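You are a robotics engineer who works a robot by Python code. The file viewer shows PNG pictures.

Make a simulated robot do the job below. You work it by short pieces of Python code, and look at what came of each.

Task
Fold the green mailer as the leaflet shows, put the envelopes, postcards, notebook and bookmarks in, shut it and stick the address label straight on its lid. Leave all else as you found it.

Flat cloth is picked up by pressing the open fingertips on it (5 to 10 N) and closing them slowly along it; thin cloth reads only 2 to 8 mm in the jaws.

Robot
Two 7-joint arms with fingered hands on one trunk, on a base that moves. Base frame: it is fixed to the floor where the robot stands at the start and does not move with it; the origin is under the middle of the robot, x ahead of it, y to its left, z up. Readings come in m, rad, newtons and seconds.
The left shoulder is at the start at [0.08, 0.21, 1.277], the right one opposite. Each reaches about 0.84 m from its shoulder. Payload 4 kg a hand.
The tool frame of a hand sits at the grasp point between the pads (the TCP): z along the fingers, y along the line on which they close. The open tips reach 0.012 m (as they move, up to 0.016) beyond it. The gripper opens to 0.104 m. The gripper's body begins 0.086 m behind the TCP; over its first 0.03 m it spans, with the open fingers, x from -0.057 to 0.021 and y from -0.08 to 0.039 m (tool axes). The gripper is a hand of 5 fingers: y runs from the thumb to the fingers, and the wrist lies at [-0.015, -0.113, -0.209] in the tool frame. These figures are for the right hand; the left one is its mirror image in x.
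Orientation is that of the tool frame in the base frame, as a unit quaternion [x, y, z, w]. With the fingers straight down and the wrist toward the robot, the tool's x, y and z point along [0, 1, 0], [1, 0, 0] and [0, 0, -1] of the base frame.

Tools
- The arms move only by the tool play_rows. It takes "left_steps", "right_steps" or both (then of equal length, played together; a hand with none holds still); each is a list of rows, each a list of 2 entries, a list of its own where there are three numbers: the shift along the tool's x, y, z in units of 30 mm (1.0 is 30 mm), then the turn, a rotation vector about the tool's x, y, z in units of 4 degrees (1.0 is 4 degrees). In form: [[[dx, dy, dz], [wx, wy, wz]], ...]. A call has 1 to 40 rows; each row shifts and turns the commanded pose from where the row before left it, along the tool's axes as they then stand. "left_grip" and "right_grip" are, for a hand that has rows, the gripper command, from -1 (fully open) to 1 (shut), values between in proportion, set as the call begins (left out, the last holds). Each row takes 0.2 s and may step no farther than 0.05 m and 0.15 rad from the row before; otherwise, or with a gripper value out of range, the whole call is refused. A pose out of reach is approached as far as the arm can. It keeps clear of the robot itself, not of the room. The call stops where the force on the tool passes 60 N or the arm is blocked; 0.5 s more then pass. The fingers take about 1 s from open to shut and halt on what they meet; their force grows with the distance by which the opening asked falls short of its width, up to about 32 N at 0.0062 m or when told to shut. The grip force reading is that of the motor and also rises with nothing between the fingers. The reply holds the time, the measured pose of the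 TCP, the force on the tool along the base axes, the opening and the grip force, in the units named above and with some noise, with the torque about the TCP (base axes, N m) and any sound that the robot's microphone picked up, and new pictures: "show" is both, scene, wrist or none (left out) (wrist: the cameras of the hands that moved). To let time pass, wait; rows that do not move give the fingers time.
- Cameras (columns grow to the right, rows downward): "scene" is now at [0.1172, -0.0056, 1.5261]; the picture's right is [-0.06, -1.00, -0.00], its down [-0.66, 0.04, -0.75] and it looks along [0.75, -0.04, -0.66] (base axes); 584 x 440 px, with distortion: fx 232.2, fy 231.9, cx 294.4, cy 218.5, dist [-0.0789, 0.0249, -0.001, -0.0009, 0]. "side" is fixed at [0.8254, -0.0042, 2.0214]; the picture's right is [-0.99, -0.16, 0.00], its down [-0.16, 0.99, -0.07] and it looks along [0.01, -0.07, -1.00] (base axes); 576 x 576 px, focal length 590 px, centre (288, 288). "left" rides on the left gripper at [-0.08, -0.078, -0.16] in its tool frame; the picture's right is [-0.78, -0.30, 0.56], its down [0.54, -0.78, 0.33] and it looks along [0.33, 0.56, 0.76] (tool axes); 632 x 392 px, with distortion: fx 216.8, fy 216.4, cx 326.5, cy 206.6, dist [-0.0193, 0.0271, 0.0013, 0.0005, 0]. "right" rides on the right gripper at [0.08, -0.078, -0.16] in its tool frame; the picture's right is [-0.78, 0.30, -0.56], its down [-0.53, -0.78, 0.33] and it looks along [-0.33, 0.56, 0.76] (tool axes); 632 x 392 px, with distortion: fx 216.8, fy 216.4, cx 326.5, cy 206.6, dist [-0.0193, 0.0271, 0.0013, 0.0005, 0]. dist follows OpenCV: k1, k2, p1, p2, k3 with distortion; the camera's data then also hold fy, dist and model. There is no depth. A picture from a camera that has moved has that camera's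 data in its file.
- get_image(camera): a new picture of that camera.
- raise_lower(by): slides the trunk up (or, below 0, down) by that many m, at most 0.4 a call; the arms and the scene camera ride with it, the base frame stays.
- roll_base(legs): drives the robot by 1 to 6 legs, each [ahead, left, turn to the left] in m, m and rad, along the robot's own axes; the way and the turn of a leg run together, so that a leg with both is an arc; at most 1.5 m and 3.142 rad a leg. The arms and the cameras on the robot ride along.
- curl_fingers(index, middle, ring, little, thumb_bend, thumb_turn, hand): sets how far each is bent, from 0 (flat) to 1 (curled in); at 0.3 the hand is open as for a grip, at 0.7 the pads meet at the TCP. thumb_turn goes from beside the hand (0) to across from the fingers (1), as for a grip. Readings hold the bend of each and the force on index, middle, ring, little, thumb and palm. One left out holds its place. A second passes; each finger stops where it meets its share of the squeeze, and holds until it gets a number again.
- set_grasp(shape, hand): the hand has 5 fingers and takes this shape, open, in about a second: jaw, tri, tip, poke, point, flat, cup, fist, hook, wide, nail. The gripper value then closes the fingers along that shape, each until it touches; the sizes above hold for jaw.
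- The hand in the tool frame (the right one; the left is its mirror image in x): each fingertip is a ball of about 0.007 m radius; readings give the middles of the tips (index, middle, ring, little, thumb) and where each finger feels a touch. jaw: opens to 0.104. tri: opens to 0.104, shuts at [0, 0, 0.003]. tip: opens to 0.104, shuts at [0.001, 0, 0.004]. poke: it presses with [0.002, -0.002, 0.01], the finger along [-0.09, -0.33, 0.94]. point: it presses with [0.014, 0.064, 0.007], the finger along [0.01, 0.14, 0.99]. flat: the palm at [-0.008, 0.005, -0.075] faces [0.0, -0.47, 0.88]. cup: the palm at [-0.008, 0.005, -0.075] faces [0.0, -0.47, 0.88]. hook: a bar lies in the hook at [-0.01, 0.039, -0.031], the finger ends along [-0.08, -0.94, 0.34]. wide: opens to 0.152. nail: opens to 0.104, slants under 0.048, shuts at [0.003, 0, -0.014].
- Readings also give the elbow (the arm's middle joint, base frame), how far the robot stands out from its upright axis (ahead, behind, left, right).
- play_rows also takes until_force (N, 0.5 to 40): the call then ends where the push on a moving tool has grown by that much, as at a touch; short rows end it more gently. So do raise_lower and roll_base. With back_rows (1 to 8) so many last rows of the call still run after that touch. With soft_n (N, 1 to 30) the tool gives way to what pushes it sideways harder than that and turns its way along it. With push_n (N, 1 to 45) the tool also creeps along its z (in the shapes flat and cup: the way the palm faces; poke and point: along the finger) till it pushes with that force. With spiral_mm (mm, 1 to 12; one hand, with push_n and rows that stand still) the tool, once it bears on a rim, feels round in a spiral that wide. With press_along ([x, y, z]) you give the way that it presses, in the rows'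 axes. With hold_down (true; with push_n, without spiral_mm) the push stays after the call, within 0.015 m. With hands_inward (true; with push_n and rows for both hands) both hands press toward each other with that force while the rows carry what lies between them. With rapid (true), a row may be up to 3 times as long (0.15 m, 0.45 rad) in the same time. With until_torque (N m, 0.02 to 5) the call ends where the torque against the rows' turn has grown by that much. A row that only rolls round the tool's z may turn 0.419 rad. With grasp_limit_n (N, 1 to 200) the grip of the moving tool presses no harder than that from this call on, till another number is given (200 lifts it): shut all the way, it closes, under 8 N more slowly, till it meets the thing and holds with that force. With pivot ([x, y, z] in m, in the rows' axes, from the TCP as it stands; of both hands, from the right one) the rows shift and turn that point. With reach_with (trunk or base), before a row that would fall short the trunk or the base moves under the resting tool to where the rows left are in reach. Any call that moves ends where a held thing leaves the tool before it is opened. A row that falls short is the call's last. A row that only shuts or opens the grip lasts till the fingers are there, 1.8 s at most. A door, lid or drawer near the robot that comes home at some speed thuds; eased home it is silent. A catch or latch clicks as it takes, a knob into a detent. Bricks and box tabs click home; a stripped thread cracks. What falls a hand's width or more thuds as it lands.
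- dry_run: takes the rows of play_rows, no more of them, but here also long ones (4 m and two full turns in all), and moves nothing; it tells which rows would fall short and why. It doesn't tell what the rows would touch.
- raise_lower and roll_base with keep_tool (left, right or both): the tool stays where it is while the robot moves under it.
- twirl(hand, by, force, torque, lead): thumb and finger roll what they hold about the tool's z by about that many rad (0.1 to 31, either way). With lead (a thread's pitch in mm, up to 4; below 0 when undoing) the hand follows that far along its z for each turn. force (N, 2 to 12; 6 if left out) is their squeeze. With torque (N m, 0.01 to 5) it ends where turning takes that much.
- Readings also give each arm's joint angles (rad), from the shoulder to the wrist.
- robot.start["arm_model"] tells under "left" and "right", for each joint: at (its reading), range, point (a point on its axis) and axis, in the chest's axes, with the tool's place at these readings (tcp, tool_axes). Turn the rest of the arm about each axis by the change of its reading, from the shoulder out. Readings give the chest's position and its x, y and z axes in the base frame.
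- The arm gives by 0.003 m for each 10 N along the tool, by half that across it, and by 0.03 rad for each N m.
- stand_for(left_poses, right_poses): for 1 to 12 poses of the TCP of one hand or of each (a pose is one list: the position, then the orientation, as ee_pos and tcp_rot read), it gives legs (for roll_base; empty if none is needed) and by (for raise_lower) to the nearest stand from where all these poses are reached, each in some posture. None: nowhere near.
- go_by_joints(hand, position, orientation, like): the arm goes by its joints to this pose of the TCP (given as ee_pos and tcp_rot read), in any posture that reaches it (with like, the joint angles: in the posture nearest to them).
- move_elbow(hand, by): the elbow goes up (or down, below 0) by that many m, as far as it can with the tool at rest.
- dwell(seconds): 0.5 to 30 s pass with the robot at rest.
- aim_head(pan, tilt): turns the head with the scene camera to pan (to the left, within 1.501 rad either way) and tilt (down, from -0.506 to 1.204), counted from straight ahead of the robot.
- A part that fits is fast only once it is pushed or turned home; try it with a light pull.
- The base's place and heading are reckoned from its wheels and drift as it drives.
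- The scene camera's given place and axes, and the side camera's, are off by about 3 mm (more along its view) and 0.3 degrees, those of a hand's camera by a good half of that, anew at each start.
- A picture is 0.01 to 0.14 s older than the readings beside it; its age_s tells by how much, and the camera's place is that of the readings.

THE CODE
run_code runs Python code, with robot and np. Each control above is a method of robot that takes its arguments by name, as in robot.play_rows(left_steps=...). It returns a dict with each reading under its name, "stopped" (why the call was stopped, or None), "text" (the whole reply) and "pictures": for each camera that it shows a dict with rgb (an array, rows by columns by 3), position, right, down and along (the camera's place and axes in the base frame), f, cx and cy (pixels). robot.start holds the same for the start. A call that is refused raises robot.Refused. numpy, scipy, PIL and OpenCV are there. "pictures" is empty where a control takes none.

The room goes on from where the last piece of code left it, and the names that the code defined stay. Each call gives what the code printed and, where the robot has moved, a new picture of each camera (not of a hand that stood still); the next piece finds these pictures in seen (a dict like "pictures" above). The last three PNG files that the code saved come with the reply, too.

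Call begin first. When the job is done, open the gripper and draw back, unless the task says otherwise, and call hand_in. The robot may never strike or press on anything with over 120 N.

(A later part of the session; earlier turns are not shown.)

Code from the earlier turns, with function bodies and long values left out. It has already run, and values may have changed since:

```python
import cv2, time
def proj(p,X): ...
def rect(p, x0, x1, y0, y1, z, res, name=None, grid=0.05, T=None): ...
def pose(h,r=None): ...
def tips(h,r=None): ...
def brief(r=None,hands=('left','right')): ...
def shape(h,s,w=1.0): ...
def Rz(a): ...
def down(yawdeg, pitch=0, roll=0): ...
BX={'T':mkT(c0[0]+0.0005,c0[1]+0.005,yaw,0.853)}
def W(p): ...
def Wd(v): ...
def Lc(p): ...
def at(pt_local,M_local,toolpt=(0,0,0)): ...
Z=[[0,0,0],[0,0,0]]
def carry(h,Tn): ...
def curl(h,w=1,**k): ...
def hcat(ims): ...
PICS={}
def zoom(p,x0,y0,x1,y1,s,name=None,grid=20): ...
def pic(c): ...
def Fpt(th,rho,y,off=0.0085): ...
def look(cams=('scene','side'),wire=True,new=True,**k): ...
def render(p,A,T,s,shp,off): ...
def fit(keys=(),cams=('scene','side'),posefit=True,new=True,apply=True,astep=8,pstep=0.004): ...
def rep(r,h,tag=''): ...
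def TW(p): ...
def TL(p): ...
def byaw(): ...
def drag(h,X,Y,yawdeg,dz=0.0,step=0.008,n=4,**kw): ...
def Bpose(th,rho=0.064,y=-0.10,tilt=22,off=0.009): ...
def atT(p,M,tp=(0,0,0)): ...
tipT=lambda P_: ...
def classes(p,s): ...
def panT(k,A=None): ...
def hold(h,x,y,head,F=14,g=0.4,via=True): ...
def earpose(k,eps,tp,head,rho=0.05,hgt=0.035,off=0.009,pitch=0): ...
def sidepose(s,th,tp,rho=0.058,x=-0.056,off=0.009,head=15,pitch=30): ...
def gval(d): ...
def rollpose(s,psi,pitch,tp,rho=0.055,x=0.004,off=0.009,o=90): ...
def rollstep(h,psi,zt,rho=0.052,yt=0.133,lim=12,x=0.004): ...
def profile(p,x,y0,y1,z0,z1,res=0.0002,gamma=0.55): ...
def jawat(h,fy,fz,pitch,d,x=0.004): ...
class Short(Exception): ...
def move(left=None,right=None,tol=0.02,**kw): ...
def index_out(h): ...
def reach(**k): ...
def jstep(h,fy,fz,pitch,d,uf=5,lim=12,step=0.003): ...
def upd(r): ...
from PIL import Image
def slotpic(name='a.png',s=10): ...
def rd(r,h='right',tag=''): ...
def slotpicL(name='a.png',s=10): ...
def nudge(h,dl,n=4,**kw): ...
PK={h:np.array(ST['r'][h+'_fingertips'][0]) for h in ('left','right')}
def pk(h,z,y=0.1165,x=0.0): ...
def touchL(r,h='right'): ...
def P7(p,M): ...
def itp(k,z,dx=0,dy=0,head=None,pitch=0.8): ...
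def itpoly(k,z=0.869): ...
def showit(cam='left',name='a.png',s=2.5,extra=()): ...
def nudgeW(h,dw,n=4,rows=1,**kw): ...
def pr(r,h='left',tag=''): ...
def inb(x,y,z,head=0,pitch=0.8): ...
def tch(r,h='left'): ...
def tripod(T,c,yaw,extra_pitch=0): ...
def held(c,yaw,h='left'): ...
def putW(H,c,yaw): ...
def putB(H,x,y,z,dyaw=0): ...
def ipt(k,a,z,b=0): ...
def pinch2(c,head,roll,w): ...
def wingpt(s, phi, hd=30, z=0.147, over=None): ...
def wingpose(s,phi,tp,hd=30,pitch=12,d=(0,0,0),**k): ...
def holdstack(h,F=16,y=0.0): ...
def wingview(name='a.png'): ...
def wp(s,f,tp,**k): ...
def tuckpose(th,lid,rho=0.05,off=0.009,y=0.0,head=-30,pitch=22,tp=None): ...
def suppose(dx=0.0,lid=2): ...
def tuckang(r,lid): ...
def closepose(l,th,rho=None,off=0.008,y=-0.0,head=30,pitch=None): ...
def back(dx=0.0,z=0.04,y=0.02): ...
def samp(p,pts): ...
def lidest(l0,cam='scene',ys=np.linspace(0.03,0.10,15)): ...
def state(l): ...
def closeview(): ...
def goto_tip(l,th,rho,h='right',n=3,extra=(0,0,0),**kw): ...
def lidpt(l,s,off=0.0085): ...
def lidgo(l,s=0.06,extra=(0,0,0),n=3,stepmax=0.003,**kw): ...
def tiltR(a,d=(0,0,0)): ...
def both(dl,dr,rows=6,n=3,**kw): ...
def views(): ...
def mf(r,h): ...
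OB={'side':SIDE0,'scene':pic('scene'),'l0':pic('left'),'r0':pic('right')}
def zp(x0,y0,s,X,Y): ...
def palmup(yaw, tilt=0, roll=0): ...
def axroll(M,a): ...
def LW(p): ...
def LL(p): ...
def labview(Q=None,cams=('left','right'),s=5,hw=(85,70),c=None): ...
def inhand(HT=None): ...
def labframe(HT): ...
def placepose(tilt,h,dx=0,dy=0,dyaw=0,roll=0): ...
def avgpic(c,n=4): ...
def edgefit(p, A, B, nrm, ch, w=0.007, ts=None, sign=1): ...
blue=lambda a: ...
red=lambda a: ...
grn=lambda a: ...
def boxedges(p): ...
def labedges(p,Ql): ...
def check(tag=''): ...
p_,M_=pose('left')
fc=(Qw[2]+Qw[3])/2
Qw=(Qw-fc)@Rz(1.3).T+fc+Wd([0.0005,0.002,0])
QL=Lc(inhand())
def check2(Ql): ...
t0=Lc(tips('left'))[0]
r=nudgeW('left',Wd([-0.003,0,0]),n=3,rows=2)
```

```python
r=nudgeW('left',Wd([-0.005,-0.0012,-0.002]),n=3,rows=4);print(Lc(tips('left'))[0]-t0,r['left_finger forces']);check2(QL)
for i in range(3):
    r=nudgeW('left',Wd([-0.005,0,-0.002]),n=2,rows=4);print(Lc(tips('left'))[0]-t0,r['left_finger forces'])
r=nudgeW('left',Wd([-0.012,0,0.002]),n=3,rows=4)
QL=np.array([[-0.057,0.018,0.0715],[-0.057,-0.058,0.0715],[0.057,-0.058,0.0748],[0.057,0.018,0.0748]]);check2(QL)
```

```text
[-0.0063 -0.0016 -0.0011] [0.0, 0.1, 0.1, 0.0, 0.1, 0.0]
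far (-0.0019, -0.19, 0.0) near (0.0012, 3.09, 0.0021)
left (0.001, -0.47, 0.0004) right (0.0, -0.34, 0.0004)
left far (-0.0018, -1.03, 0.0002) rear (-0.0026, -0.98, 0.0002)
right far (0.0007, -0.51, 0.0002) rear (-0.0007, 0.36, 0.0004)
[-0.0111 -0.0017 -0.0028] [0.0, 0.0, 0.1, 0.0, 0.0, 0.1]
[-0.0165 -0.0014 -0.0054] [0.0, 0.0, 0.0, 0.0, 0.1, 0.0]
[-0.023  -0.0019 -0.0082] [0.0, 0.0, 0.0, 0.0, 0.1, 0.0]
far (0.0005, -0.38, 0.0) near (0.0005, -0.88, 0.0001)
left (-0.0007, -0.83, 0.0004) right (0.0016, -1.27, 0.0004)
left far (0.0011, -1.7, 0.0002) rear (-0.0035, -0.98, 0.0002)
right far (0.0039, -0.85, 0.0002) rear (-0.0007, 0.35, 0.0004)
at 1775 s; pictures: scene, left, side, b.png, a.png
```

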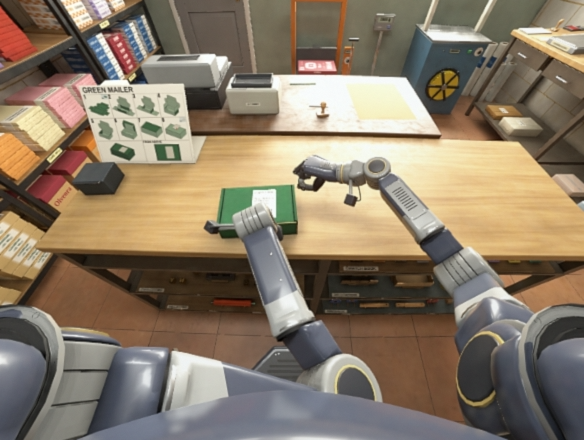

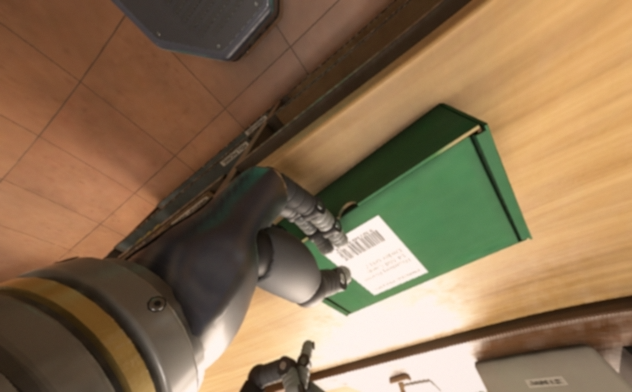

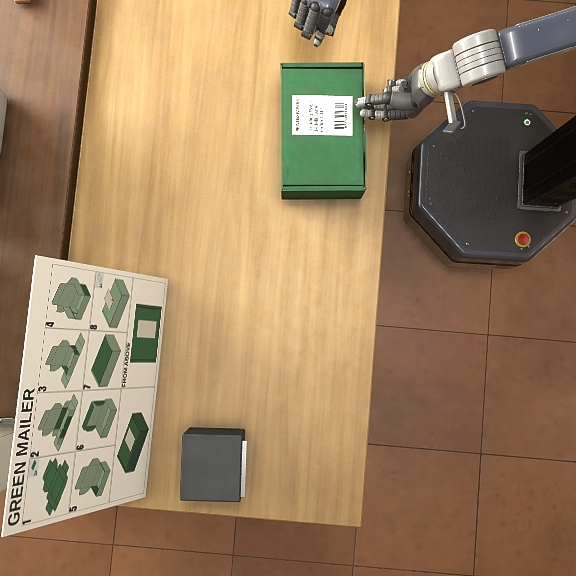

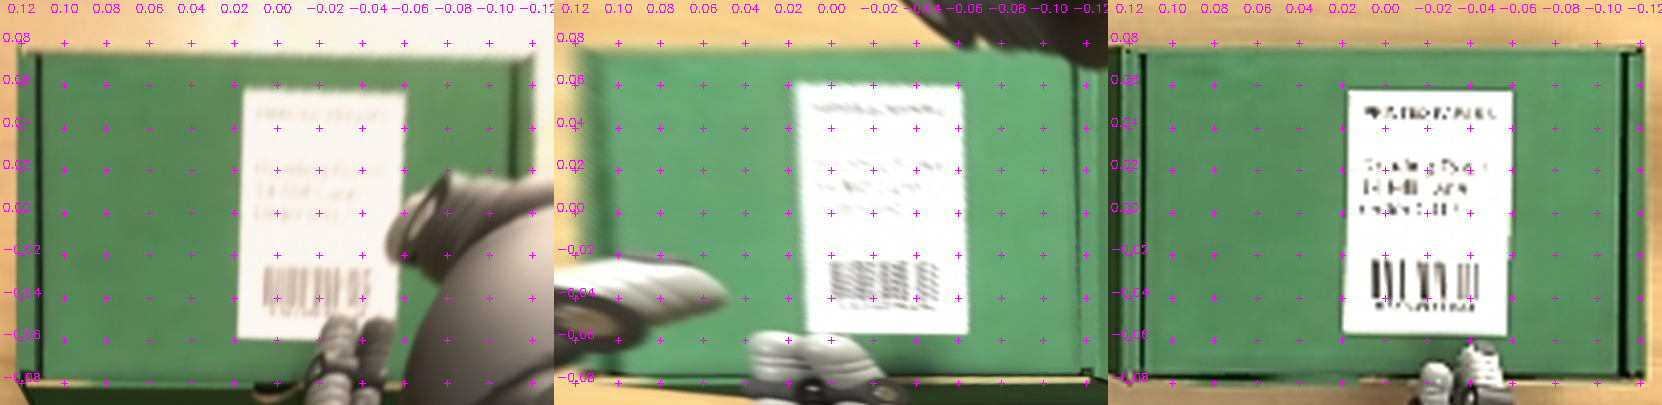

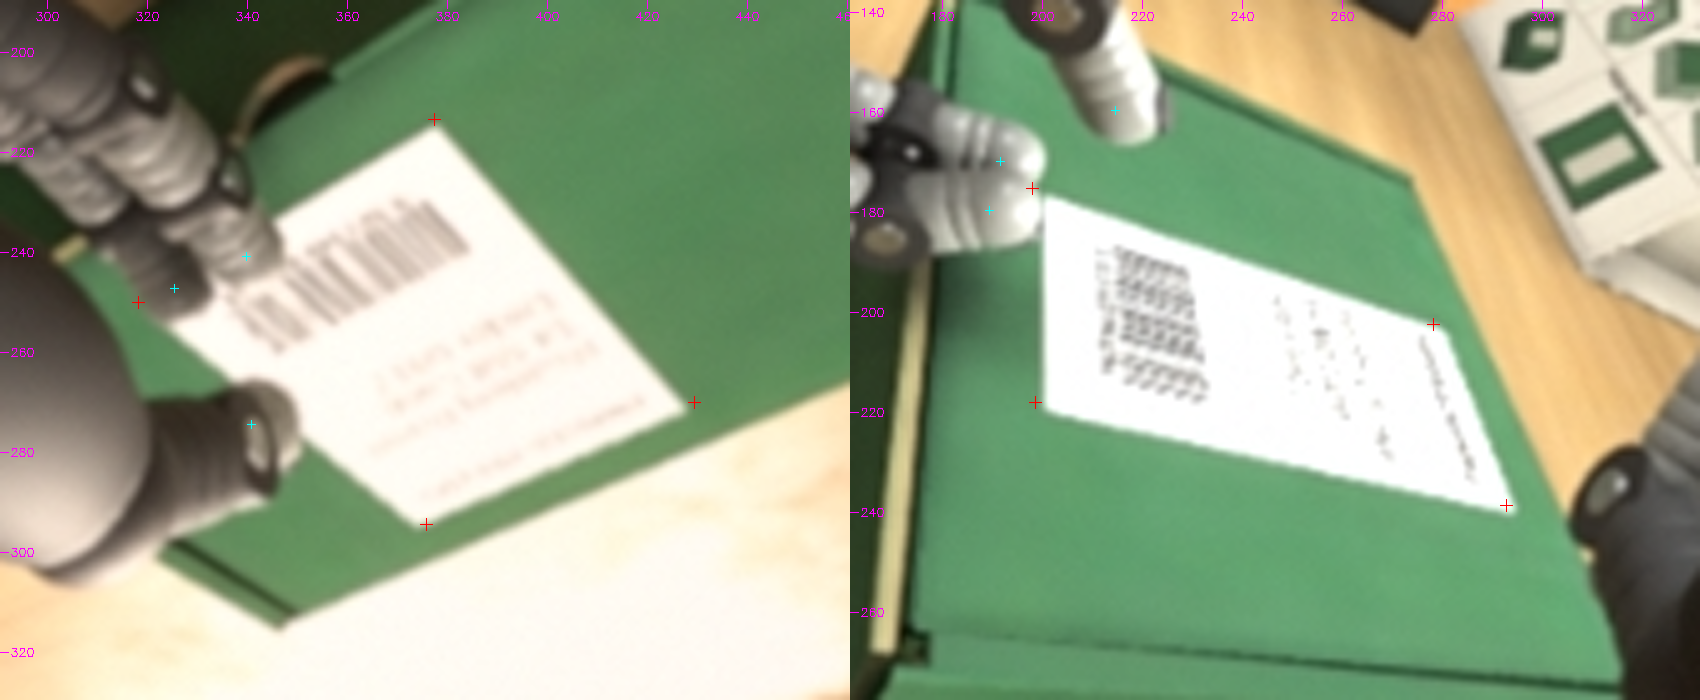

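```python
r=nudgeW('left',Wd([-0.02,0.0,0.03]),n=0,rows=4)
p_,M_=pose('left');r=move(left=(W([-0.07,0.16,0.17]),M_))
def lidz(x): return 0.0752-(0.078-x)*np.tan(np.radians(2.0))
def tap(x,y,h): return at([x,y,lidz(x)+h],down(65,22),PK['right'])
def dab(x,y,F=9,hold=1.0):
    r=move(right=tap(x,y,0.012),step=0.012)
    r=move(right=tap(x,y,0.002),step=0.004,hold=3)
    log=[]
    for i in range(8):
        f=mf(r,'right')[2]
        log.append(round(f,1))
        if f>F-1.5: break
        r=nudgeW('right',[0,0,-float(np.clip((F-f)*0.0005,0.001,0.003))],n=4)
    r=upd(robot.dwell(seconds=hold));print((x,y),log,mf(r,'right'),touchL(r,'right'))
    r=nudgeW('right',[0,0,0.016],n=0,rows=3);return r
dr=move(right=[tap(0,-0.02,0.03),tap(0.045,0.008,0),tap(-0.045,0.008,0),tap(-0.045,-0.048,0),tap(0.045,-0.048,0)],dry=True)
if 'every row' in dr['text'][:30]:
    r=move(right=tap(0,-0.02,0.03));dab(0,-0.02,F=11,hold=2)
    r=move(right=tap(0,-0.08,0.04),hold=2);check2(QL)
```

```text
every row is in reach
right fingertips at the last pose, as now bent (base frame): [[0.866, -0.443, 0.935], [0.875, -0.46, 0.98], [0.889, -0.47, 0.986], [0.899, -0.477, 0.993], [0.854, -0.441, 0.977]]
  err right [-0.0022 -0.0007  0.0044] 0.01
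(0, -0.02) [np.float64(7.8), np.float64(9.4), np.float64(11.7)] [-2.72 -2.5  11.52] [[-0.005, -0.0167, 0.0724], None, None, None, None]
far (0.0005, -0.38, 0.0) near (0.0005, -0.88, 0.0001)
left (-0.0006, -1.02, 0.0004) right (0.0015, -1.32, 0.0003)
left far (0.002, -7.31, 0.0017) rear (-0.0006, -2.21, 0.0041)
right far (0.0031, 0.31, 0.002) rear (-0.0008, 0.59, 0.0009)
at 1790 s; pictures: scene, right, left, side, b.png, a.png
```

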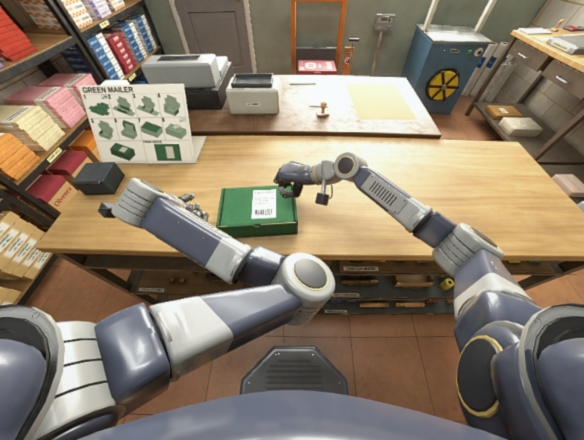

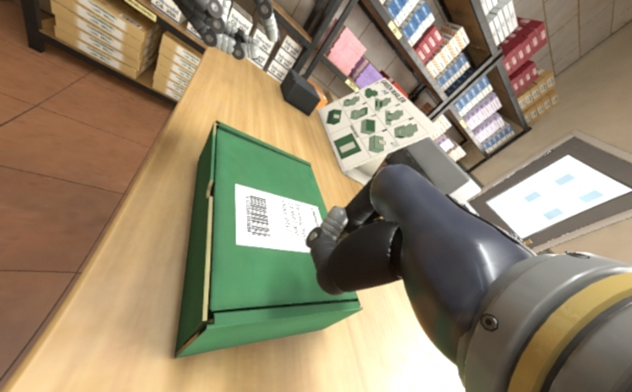

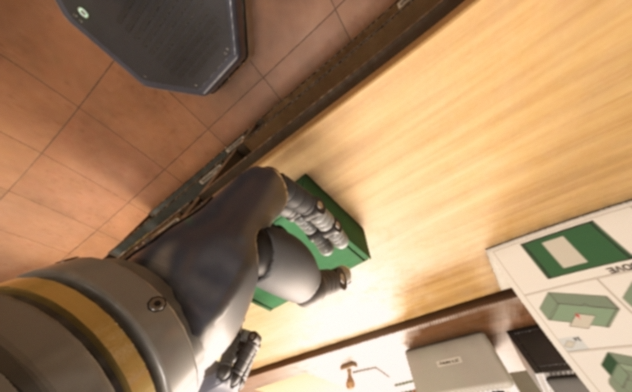

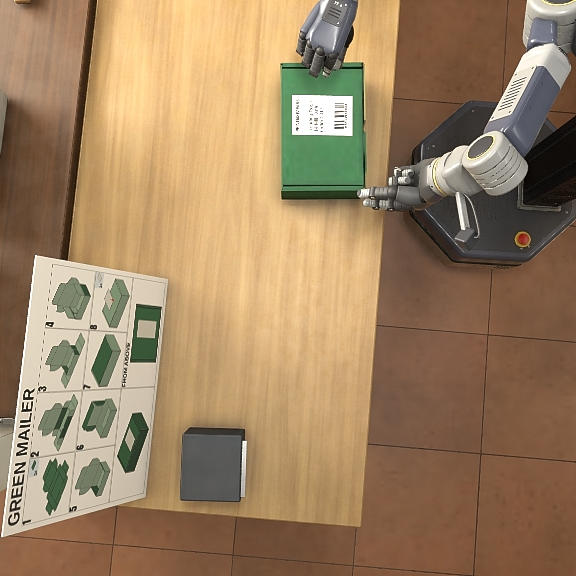

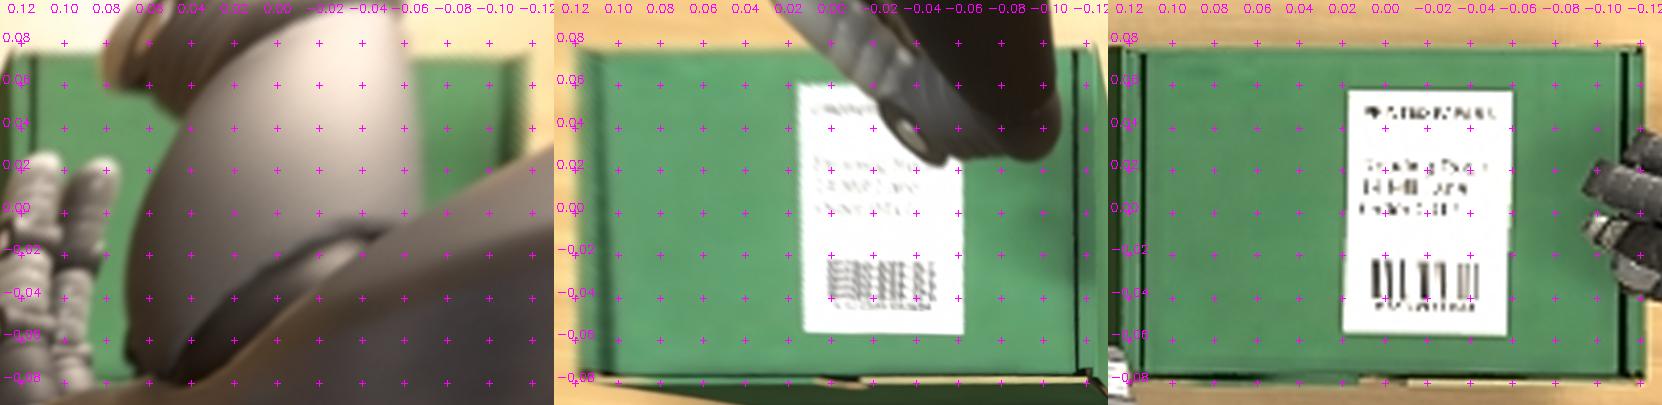

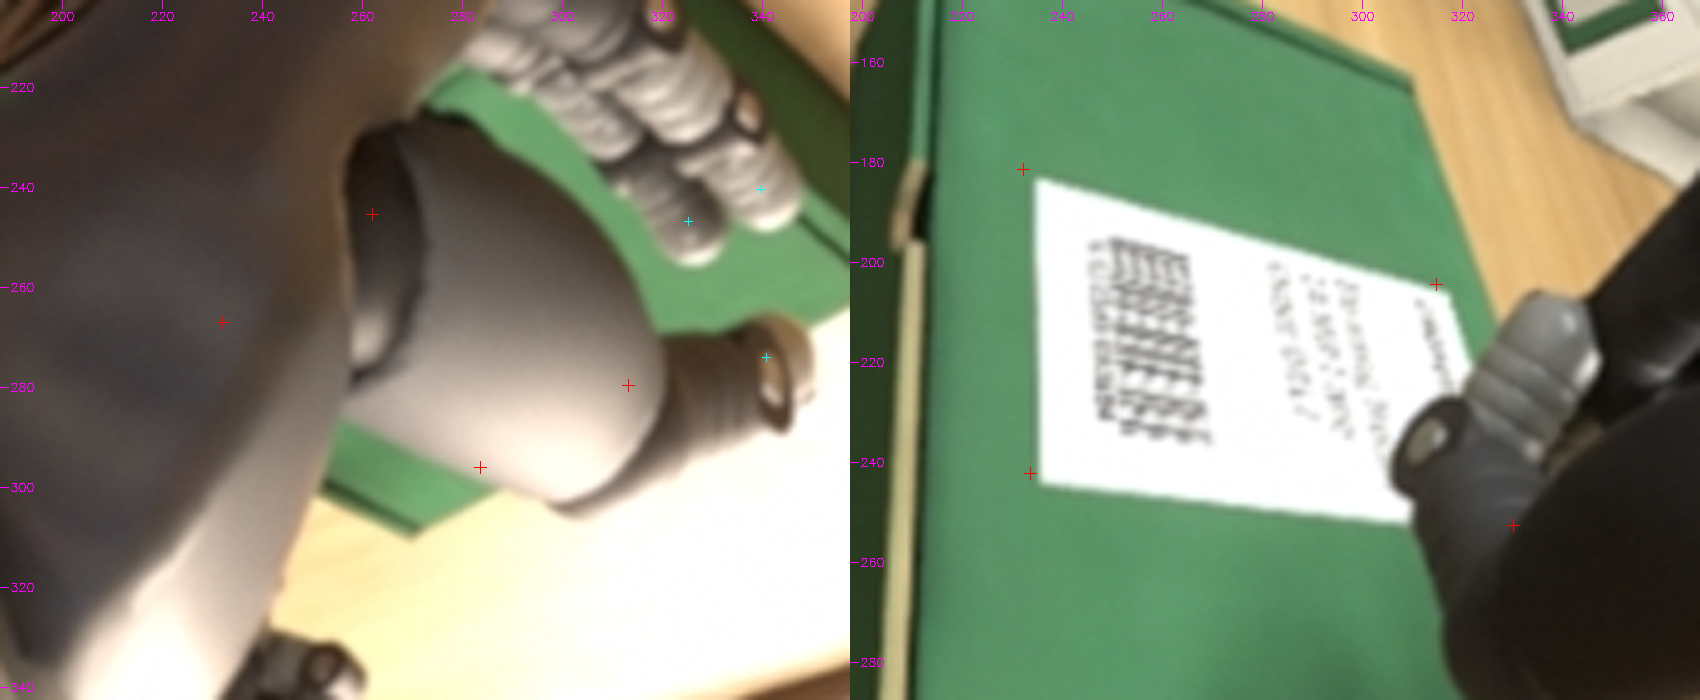

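```python
def dab(x,y,F=10,hold=1.0):
    r=move(right=tap(x+0.002,y-0.001,0.018),step=0.012)
    r=move(right=tap(x+0.002,y-0.001,0.005),step=0.004,hold=3)
    log=[]
    for i in range(8):
        f=mf(r,'right')[2]
        log.append(round(float(f),1))
        if f>F-1.5: break
        r=nudgeW('right',[0,0,-float(np.clip((F-f)*0.0005,0.001,0.003))],n=4)
    r=upd(robot.dwell(seconds=hold));print((x,y),log,mf(r,'right'),touchL(r,'right'))
    r=nudgeW('right',[0,0,0.02],n=0,rows=3);return r
for x,y in [(0.04,-0.02),(0.044,0.005),(0.0,0.005),(-0.044,0.005),(-0.04,-0.02),(-0.044,-0.045),(0,-0.045),(0.044,-0.045)]:
    dab(x,y)
r=move(right=tap(0,-0.08,0.04),hold=2);check2(QL);boxedges(avgpic('side',2))
```

```text
(0.04, -0.02) [1.4, 7.2, 8.4, 9.5] [-1.74 -0.91  9.89] [[0.04, -0.0175, 0.0731], None, None, None, None]
(0.044, 0.005) [1.9, 6.5, 7.6, 10.4] [-0.01  0.27 10.36] [[0.0469, 0.0113, 0.0724], None, None, None, None]
(0.0, 0.005) [0.6, 3.8, 8.5, 9.2] [-0.43  0.26  8.93] [[0.0014, 0.0097, 0.0717], None, None, None, None]
(-0.044, 0.005) [1.9, 5.7, 9.9] [-1.15 -2.66  9.65] [[-0.0425, 0.0126, 0.0709], None, None, None, None]
(-0.04, -0.02) [2.0, 5.9, 10.8] [-0.12  0.52 10.93] [[-0.0381, -0.015, 0.0716], None, None, None, None]
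(-0.044, -0.045) [1.8, 6.7, 8.2, 9.5] [-2.77 -0.52  9.52] [[-0.0409, -0.0409, 0.0717], None, None, None, None]
  err right [-0.0018  0.0006  0.0023] 0.001
(0, -0.045) [4.2, 7.7, 10.7] [ 2.2   1.44 10.78] [[-0.0038, -0.0411, 0.0706], None, None, None, None]
(0.044, -0.045) [2.4, 6.7, 10.0] [ 0.1  -0.72 10.02] [[0.0474, -0.0383, 0.0725], None, None, None, None]
  err right [-0.0024  0.0001 -0.0027] 0.003
far (0.0005, -0.38, 0.0) near (0.0005, -0.91, 0.0002)
left (-0.0006, -1.09, 0.0004) right (0.0014, -1.33, 0.0004)
left far (0.0016, -6.09, 0.0018) rear (-0.0003, -2.1, 0.004)
right far (0.0005, -9.91, 0.0031) rear (0.0005, 0.07, 0.0005)
rear (-0.0001, -0.22, 0.0001)
lid right (0.0, 0.32, 0.0001)
lid left (0.0012, 0.04, 0.0)
wall right (0.0005, 0.49, 0.0005)
at 1855 s; pictures: scene, right, side, b.png, a.png
```

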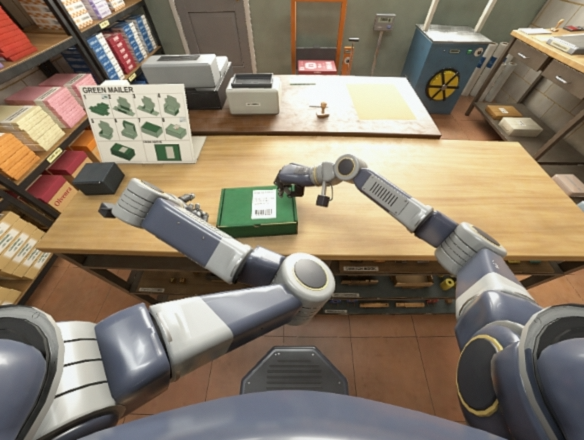

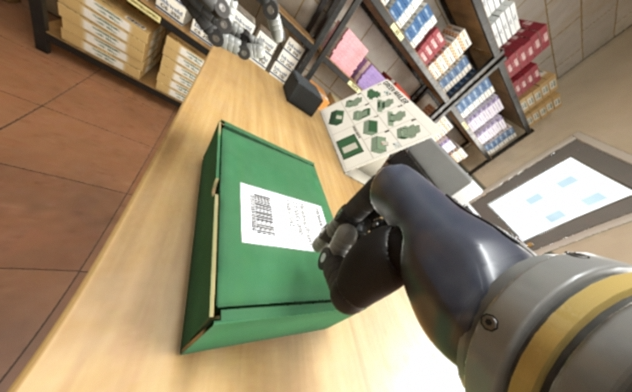

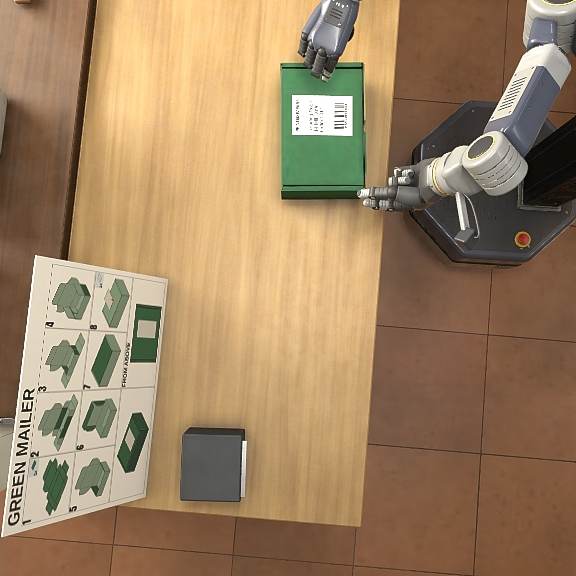

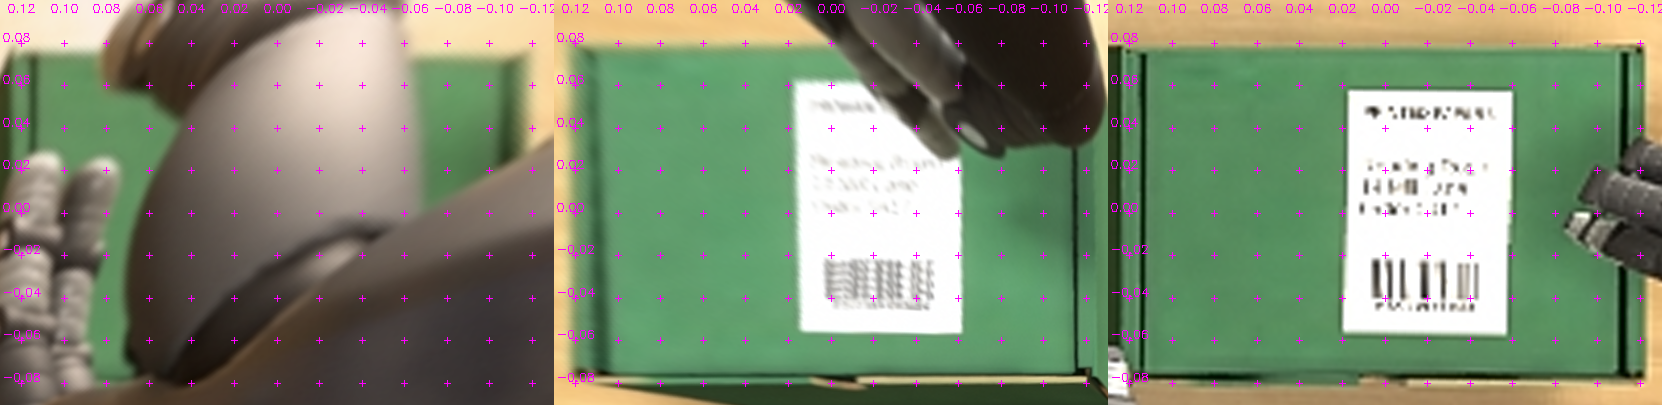

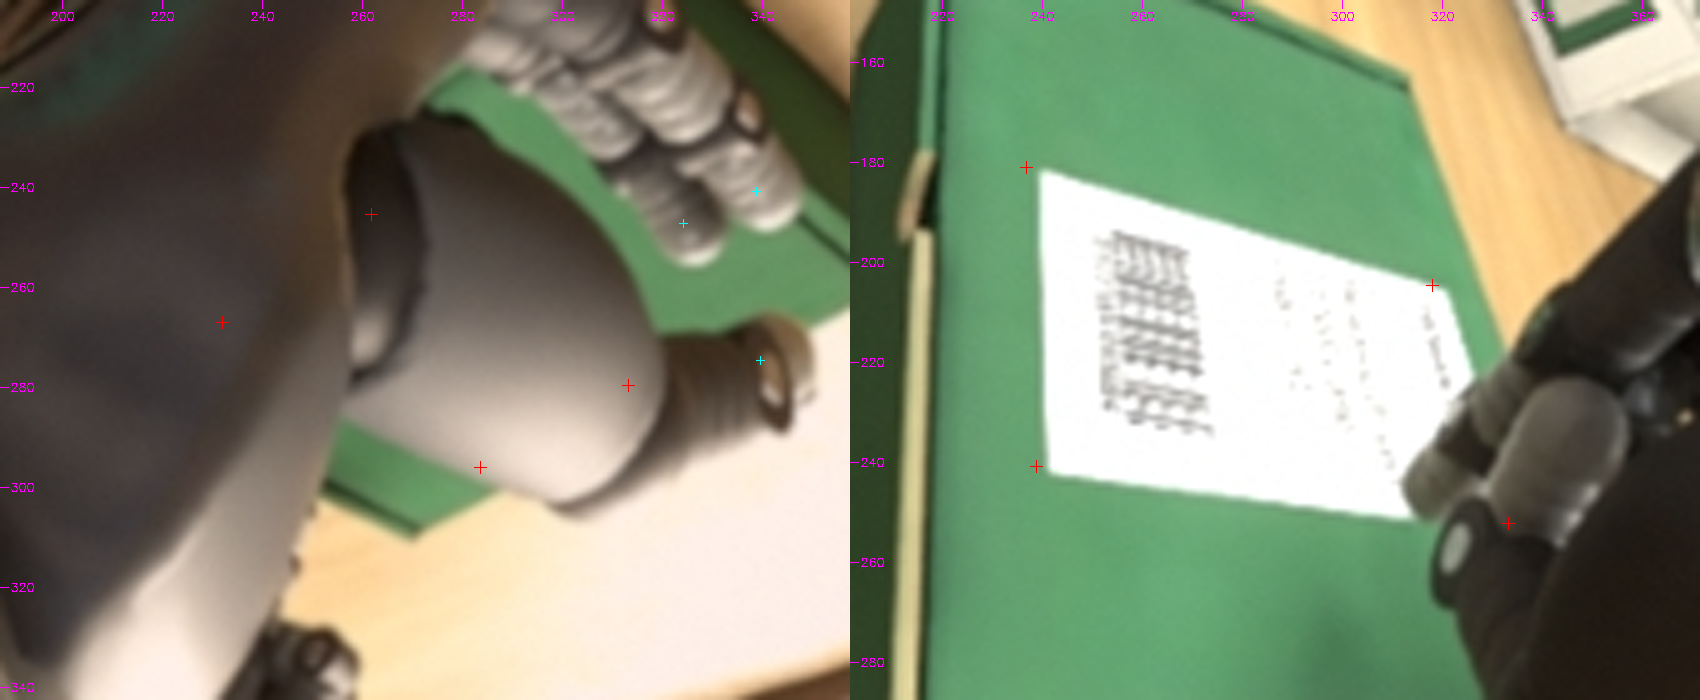

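```python
r=move(right=tap(-0.01,-0.022,0.018),step=0.012)
r=move(right=tap(-0.01,-0.022,0.0055),step=0.004,hold=3)
for i in range(5):
    f=mf(r,'right')[2]
    if f>2.2: break
    r=nudgeW('right',[0,0,-0.001],n=4)
print(mf(r,'right'),touchL(r,'right'))
for i in range(3):
    r=nudgeW('right',Wd([0.005,0,0.0002]),n=3,rows=3);print(mf(r,'right'),touchL(r,'right')[0])
r=nudgeW('right',[0,0,0.02],n=0,rows=3)
r=move(right=tap(0,-0.10,0.05),hold=2);p=avgpic('side',3);labedges(p,QL);boxedges(p)
```

```text
[0.69 0.38 2.92] [[-0.0095, -0.0143, 0.072], None, None, None, None]
[-1.35  0.55  3.76] [-0.0072, -0.0189, 0.0711]
[-0.87 -0.73  3.01] [0.0016, -0.0151, 0.0723]
[-1.02  0.29  3.75] [0.0062, -0.0169, 0.0706]
far (0.0005, -0.38, 0.0) near (0.0005, -0.8, 0.0002)
left (-0.0006, -1.09, 0.0004) right (0.0014, -1.34, 0.0004)
rear (-0.0001, -0.24, 0.0001)
lid right (0.0, 0.33, 0.0)
lid left (0.0012, 0.05, 0.0)
wall right (0.0005, 0.56, 0.0003)
at 1868 s; pictures: scene, right, side
```

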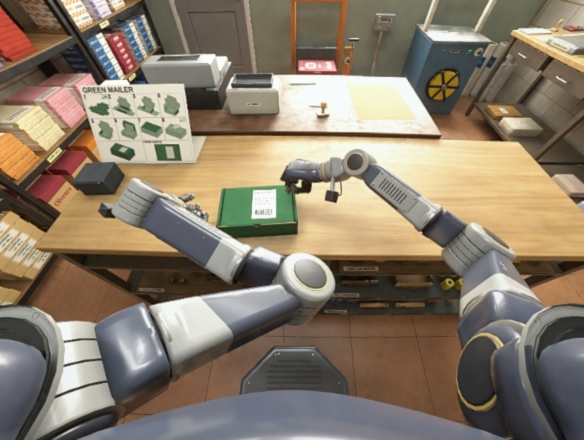

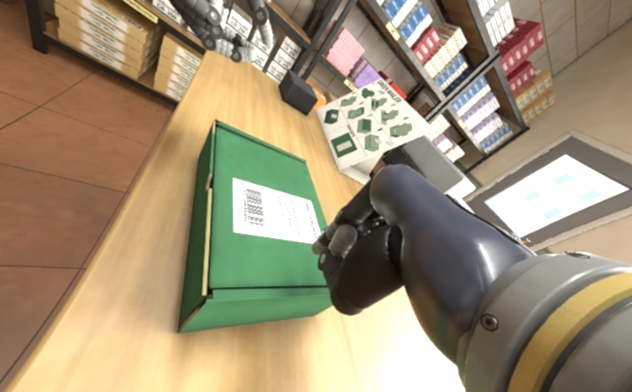

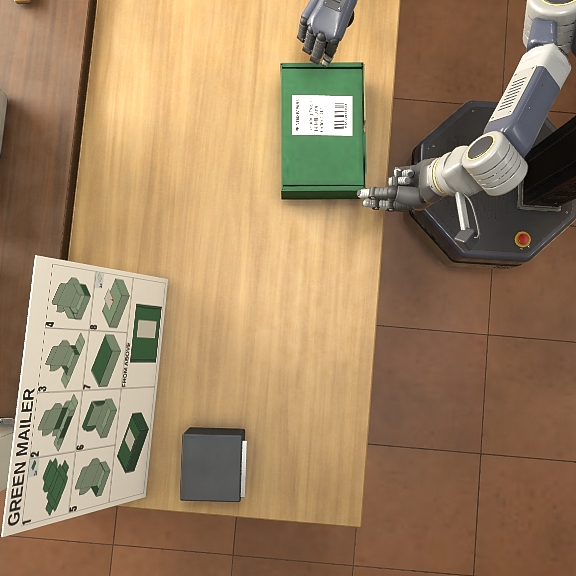

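```python
p_,M_=pose('left');PLf=(np.array([0.70,-0.17,1.08]),M_);PRf=(np.array([0.76,-0.70,1.08]),down(35,28))
dr=move(left=PLf,right=PRf,dry=True)
if 'every row' in dr['text'][:30]:
    r=move(left=PLf,right=PRf)
    shape('left','jaw',0);shape('right','jaw',0)
    r=upd(robot.play_rows(left_steps=[Z]*6,right_steps=[Z]*6,left_grip=-1,right_grip=-1))
    r=upd(robot.dwell(seconds=15));brief()
    p=avgpic('side',3);labedges(p,QL);boxedges(p);p['rgb']=p['rgb'].astype(np.uint8)
    a=rect(p,-0.10,0.10,-0.14,0.14,0.074,0.0004,grid=0,T=BX['T'])
    q=pic('right');u=proj(q,np.array([W([0,0,0.04])]))[0].astype(int);x0=max(u[0]-130,0);y0=max(u[1]-100,0)
    Image.fromarray(hcat([a,zoom(q,x0,y0,x0+260,y0+200,3.5,grid=0)])).save('a.png')
    s0=robot.start['pictures']['side']['rgb'];Image.fromarray(hcat([cv2.resize(s0,None,fx=1.4,fy=1.4),cv2.resize(p['rgb'],None,fx=1.4,fy=1.4)])).save('b.png')
```

```text
every row is in reach
left fingertips at the last pose, as now bent (base frame): [[0.699, -0.16, 1.075], [0.701, -0.176, 1.073], [0.643, -0.2, 1.108], [0.64, -0.212, 1.112], [0.71, -0.168, 1.1]]
right fingertips at the last pose, as now bent (base frame): [[0.759, -0.699, 1.077], [0.746, -0.722, 1.12], [0.75, -0.739, 1.125], [0.753, -0.751, 1.131], [0.739, -0.709, 1.114]]
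  err left [-0.0021  0.002  -0.0022] 0.003
  err right [-0.0011 -0.0037  0.0017] 0.004
t 1889.1 stopped: None base [0.252, -0.5623, 0.082] chest z 1.2761
  left pos [0.6974, -0.1681, 1.0779] F [-0.1, -0.4, 0.1] ff [0.0, 0.0, 0.0, 0.1, 0.0, 0.0] w 0.0976 q [-0.508, 1.19, 1.382, 2.053, -0.757, -1.808, 1.887]
  right pos [0.7586, -0.7037, 1.0822] F [-0.8, -0.2, 0.6] ff [0.0, 0.1, 0.0, 0.0, 0.0, 0.1] w 0.095 q [1.44, 0.99, -1.52, 2.105, 1.012, -0.761, 0.065]
  >> left_mean force: [0.01, -0.04, -0.04]
  >> right_mean force: [-0.07, 0.03, -0.04]
far (0.0005, -0.38, 0.0) near (0.0005, -0.86, 0.0001)
left (-0.0006, -1.09, 0.0004) right (0.0014, -1.34, 0.0004)
rear (-0.0001, -0.24, 0.0001)
lid right (0.0, 0.34, 0.0)
lid left (0.0012, 0.05, 0.0)
wall right (0.0004, 0.58, 0.0003)
at 1890 s; pictures: scene, right, left, side, a.png, b.png
```

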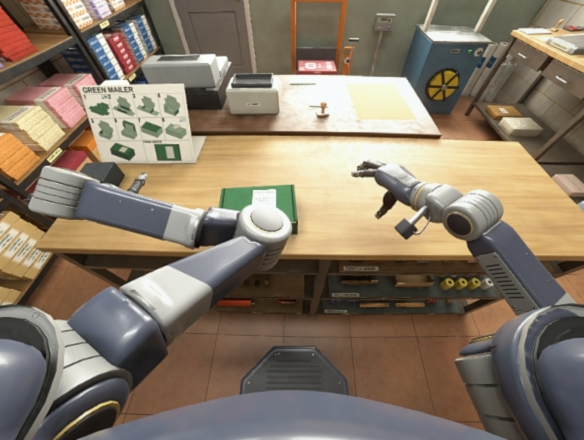

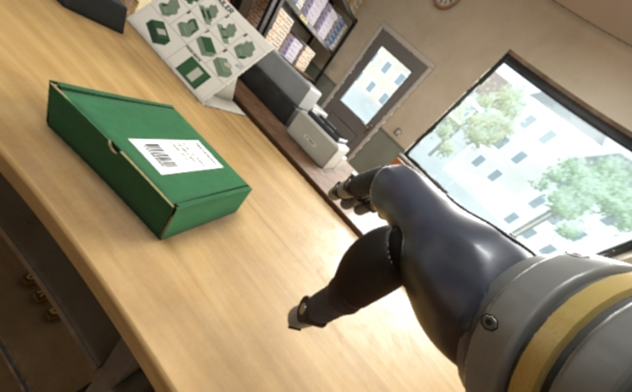

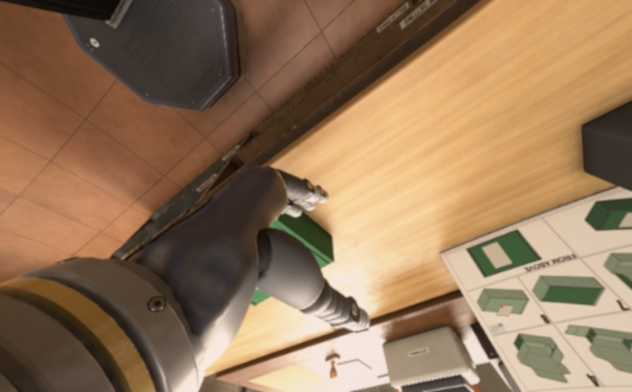

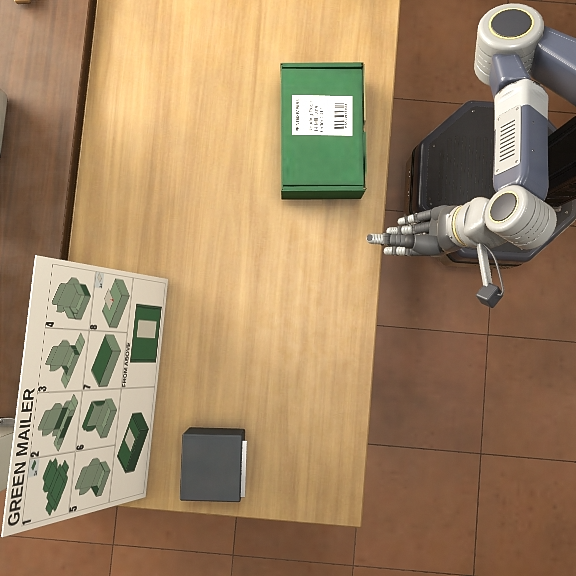

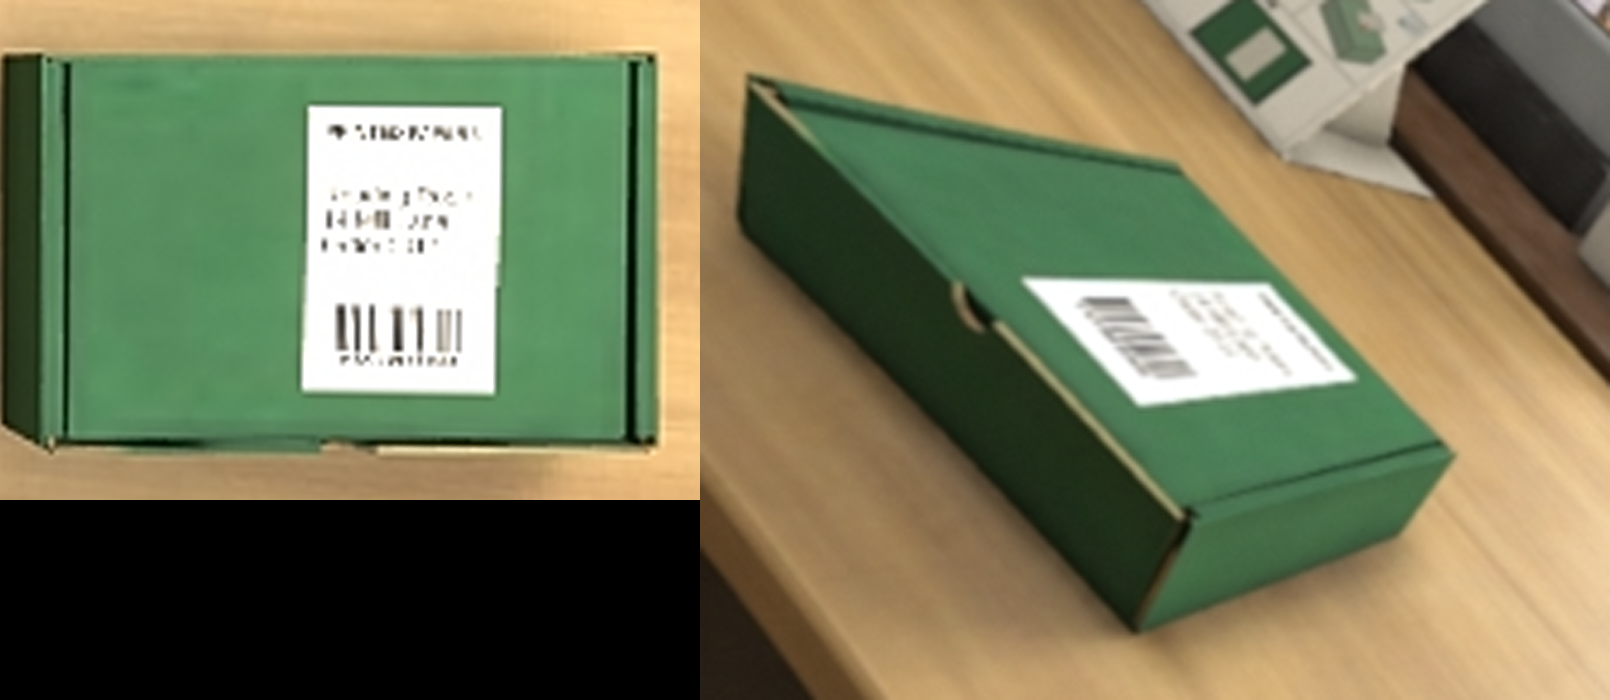

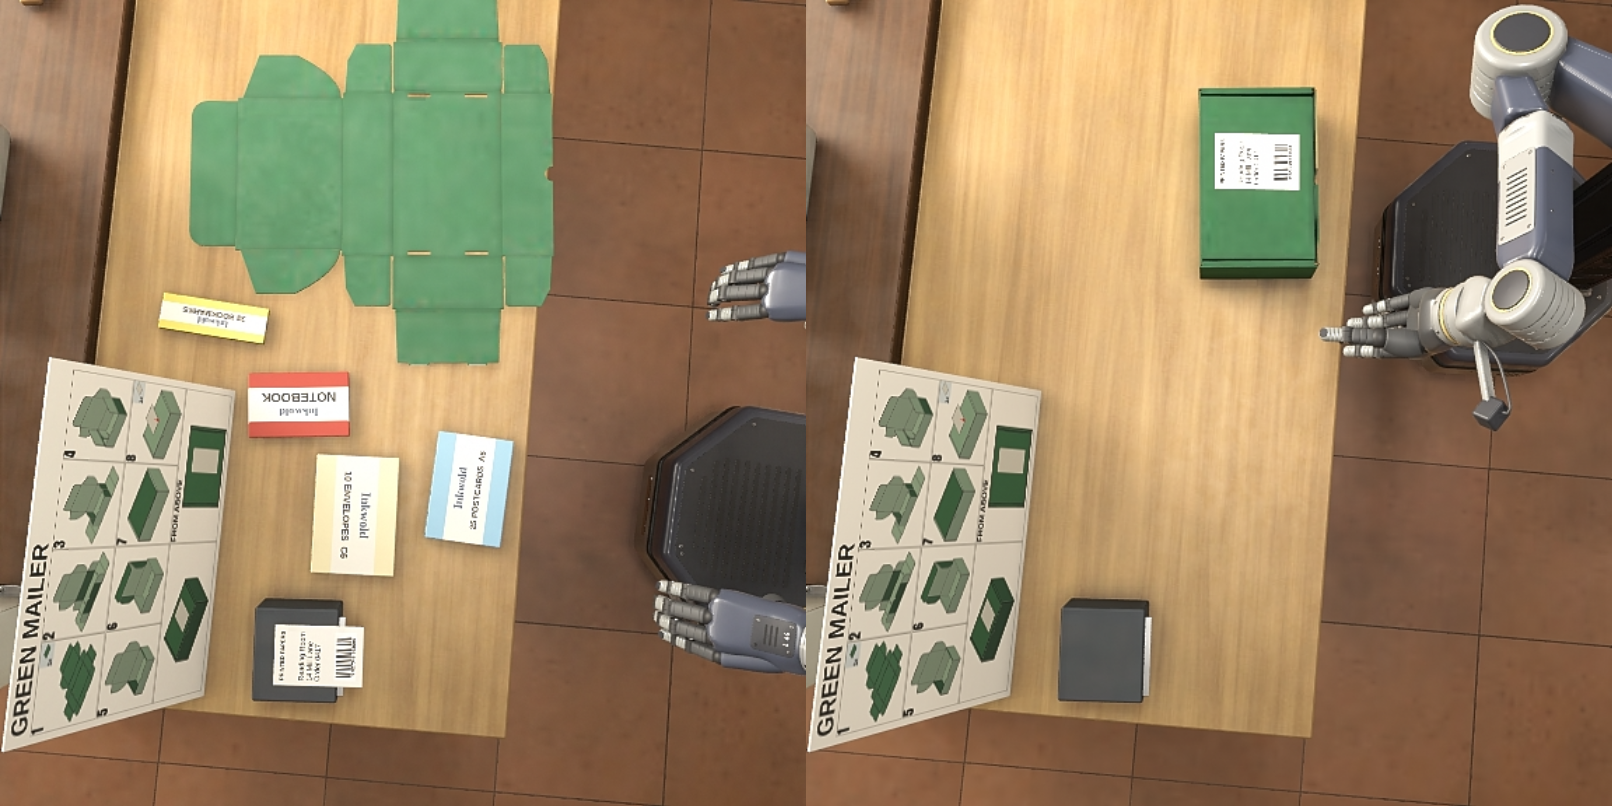

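```python
p=avgpic('side',6);p['rgb']=p['rgb'].astype(np.uint8)
a=np.rot90(zoom(p,88,262,138,336,11,grid=0),-1)
q=OB['l0'];b=zoom(q,330,70,400,135,10,grid=0)
Image.fromarray(hcat([np.ascontiguousarray(a),b])).save('a.png')
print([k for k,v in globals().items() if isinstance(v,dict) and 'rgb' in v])
import os;print([f for f in os.listdir('.') if f.endswith('.png')])
```

```text
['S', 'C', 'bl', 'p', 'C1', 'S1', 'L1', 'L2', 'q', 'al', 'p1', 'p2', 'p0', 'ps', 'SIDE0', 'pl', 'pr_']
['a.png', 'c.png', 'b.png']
at 1893 s; pictures: a.png
```

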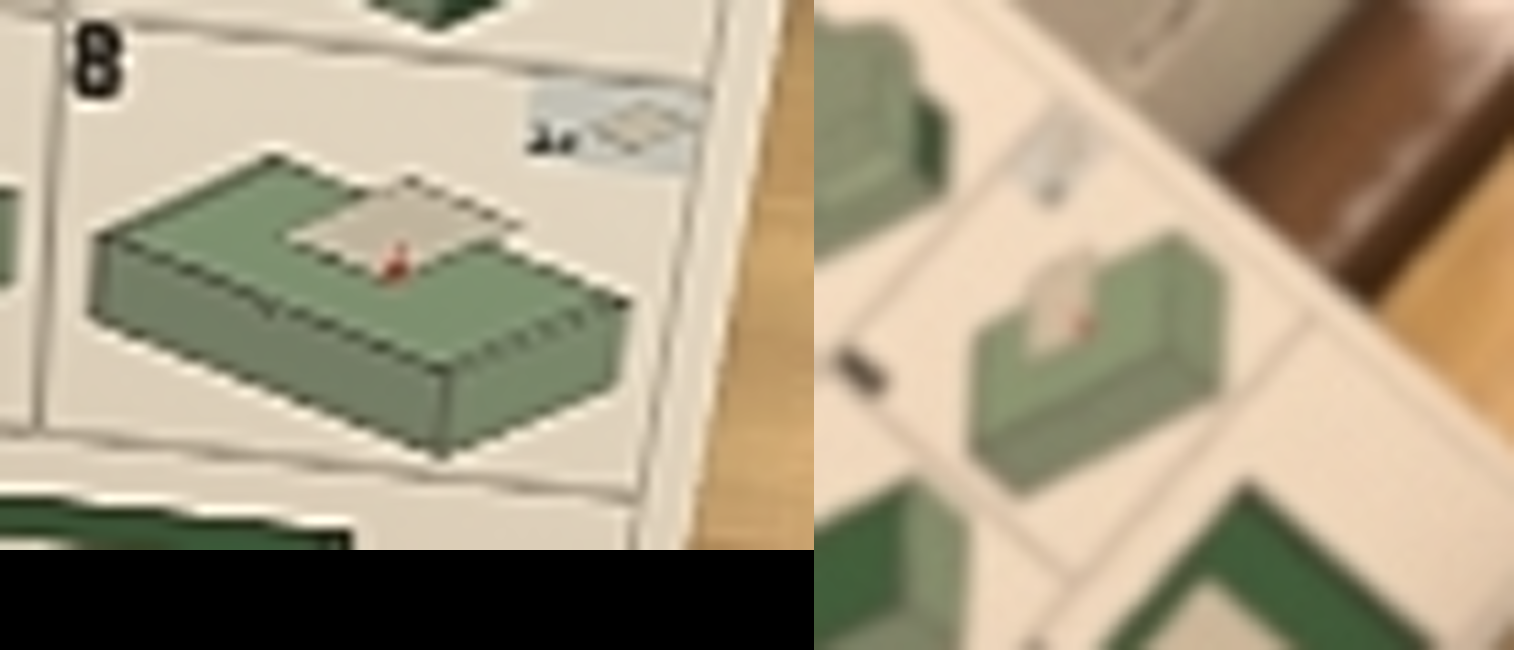

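Request:
hand_in()

```text
Handed in.
```

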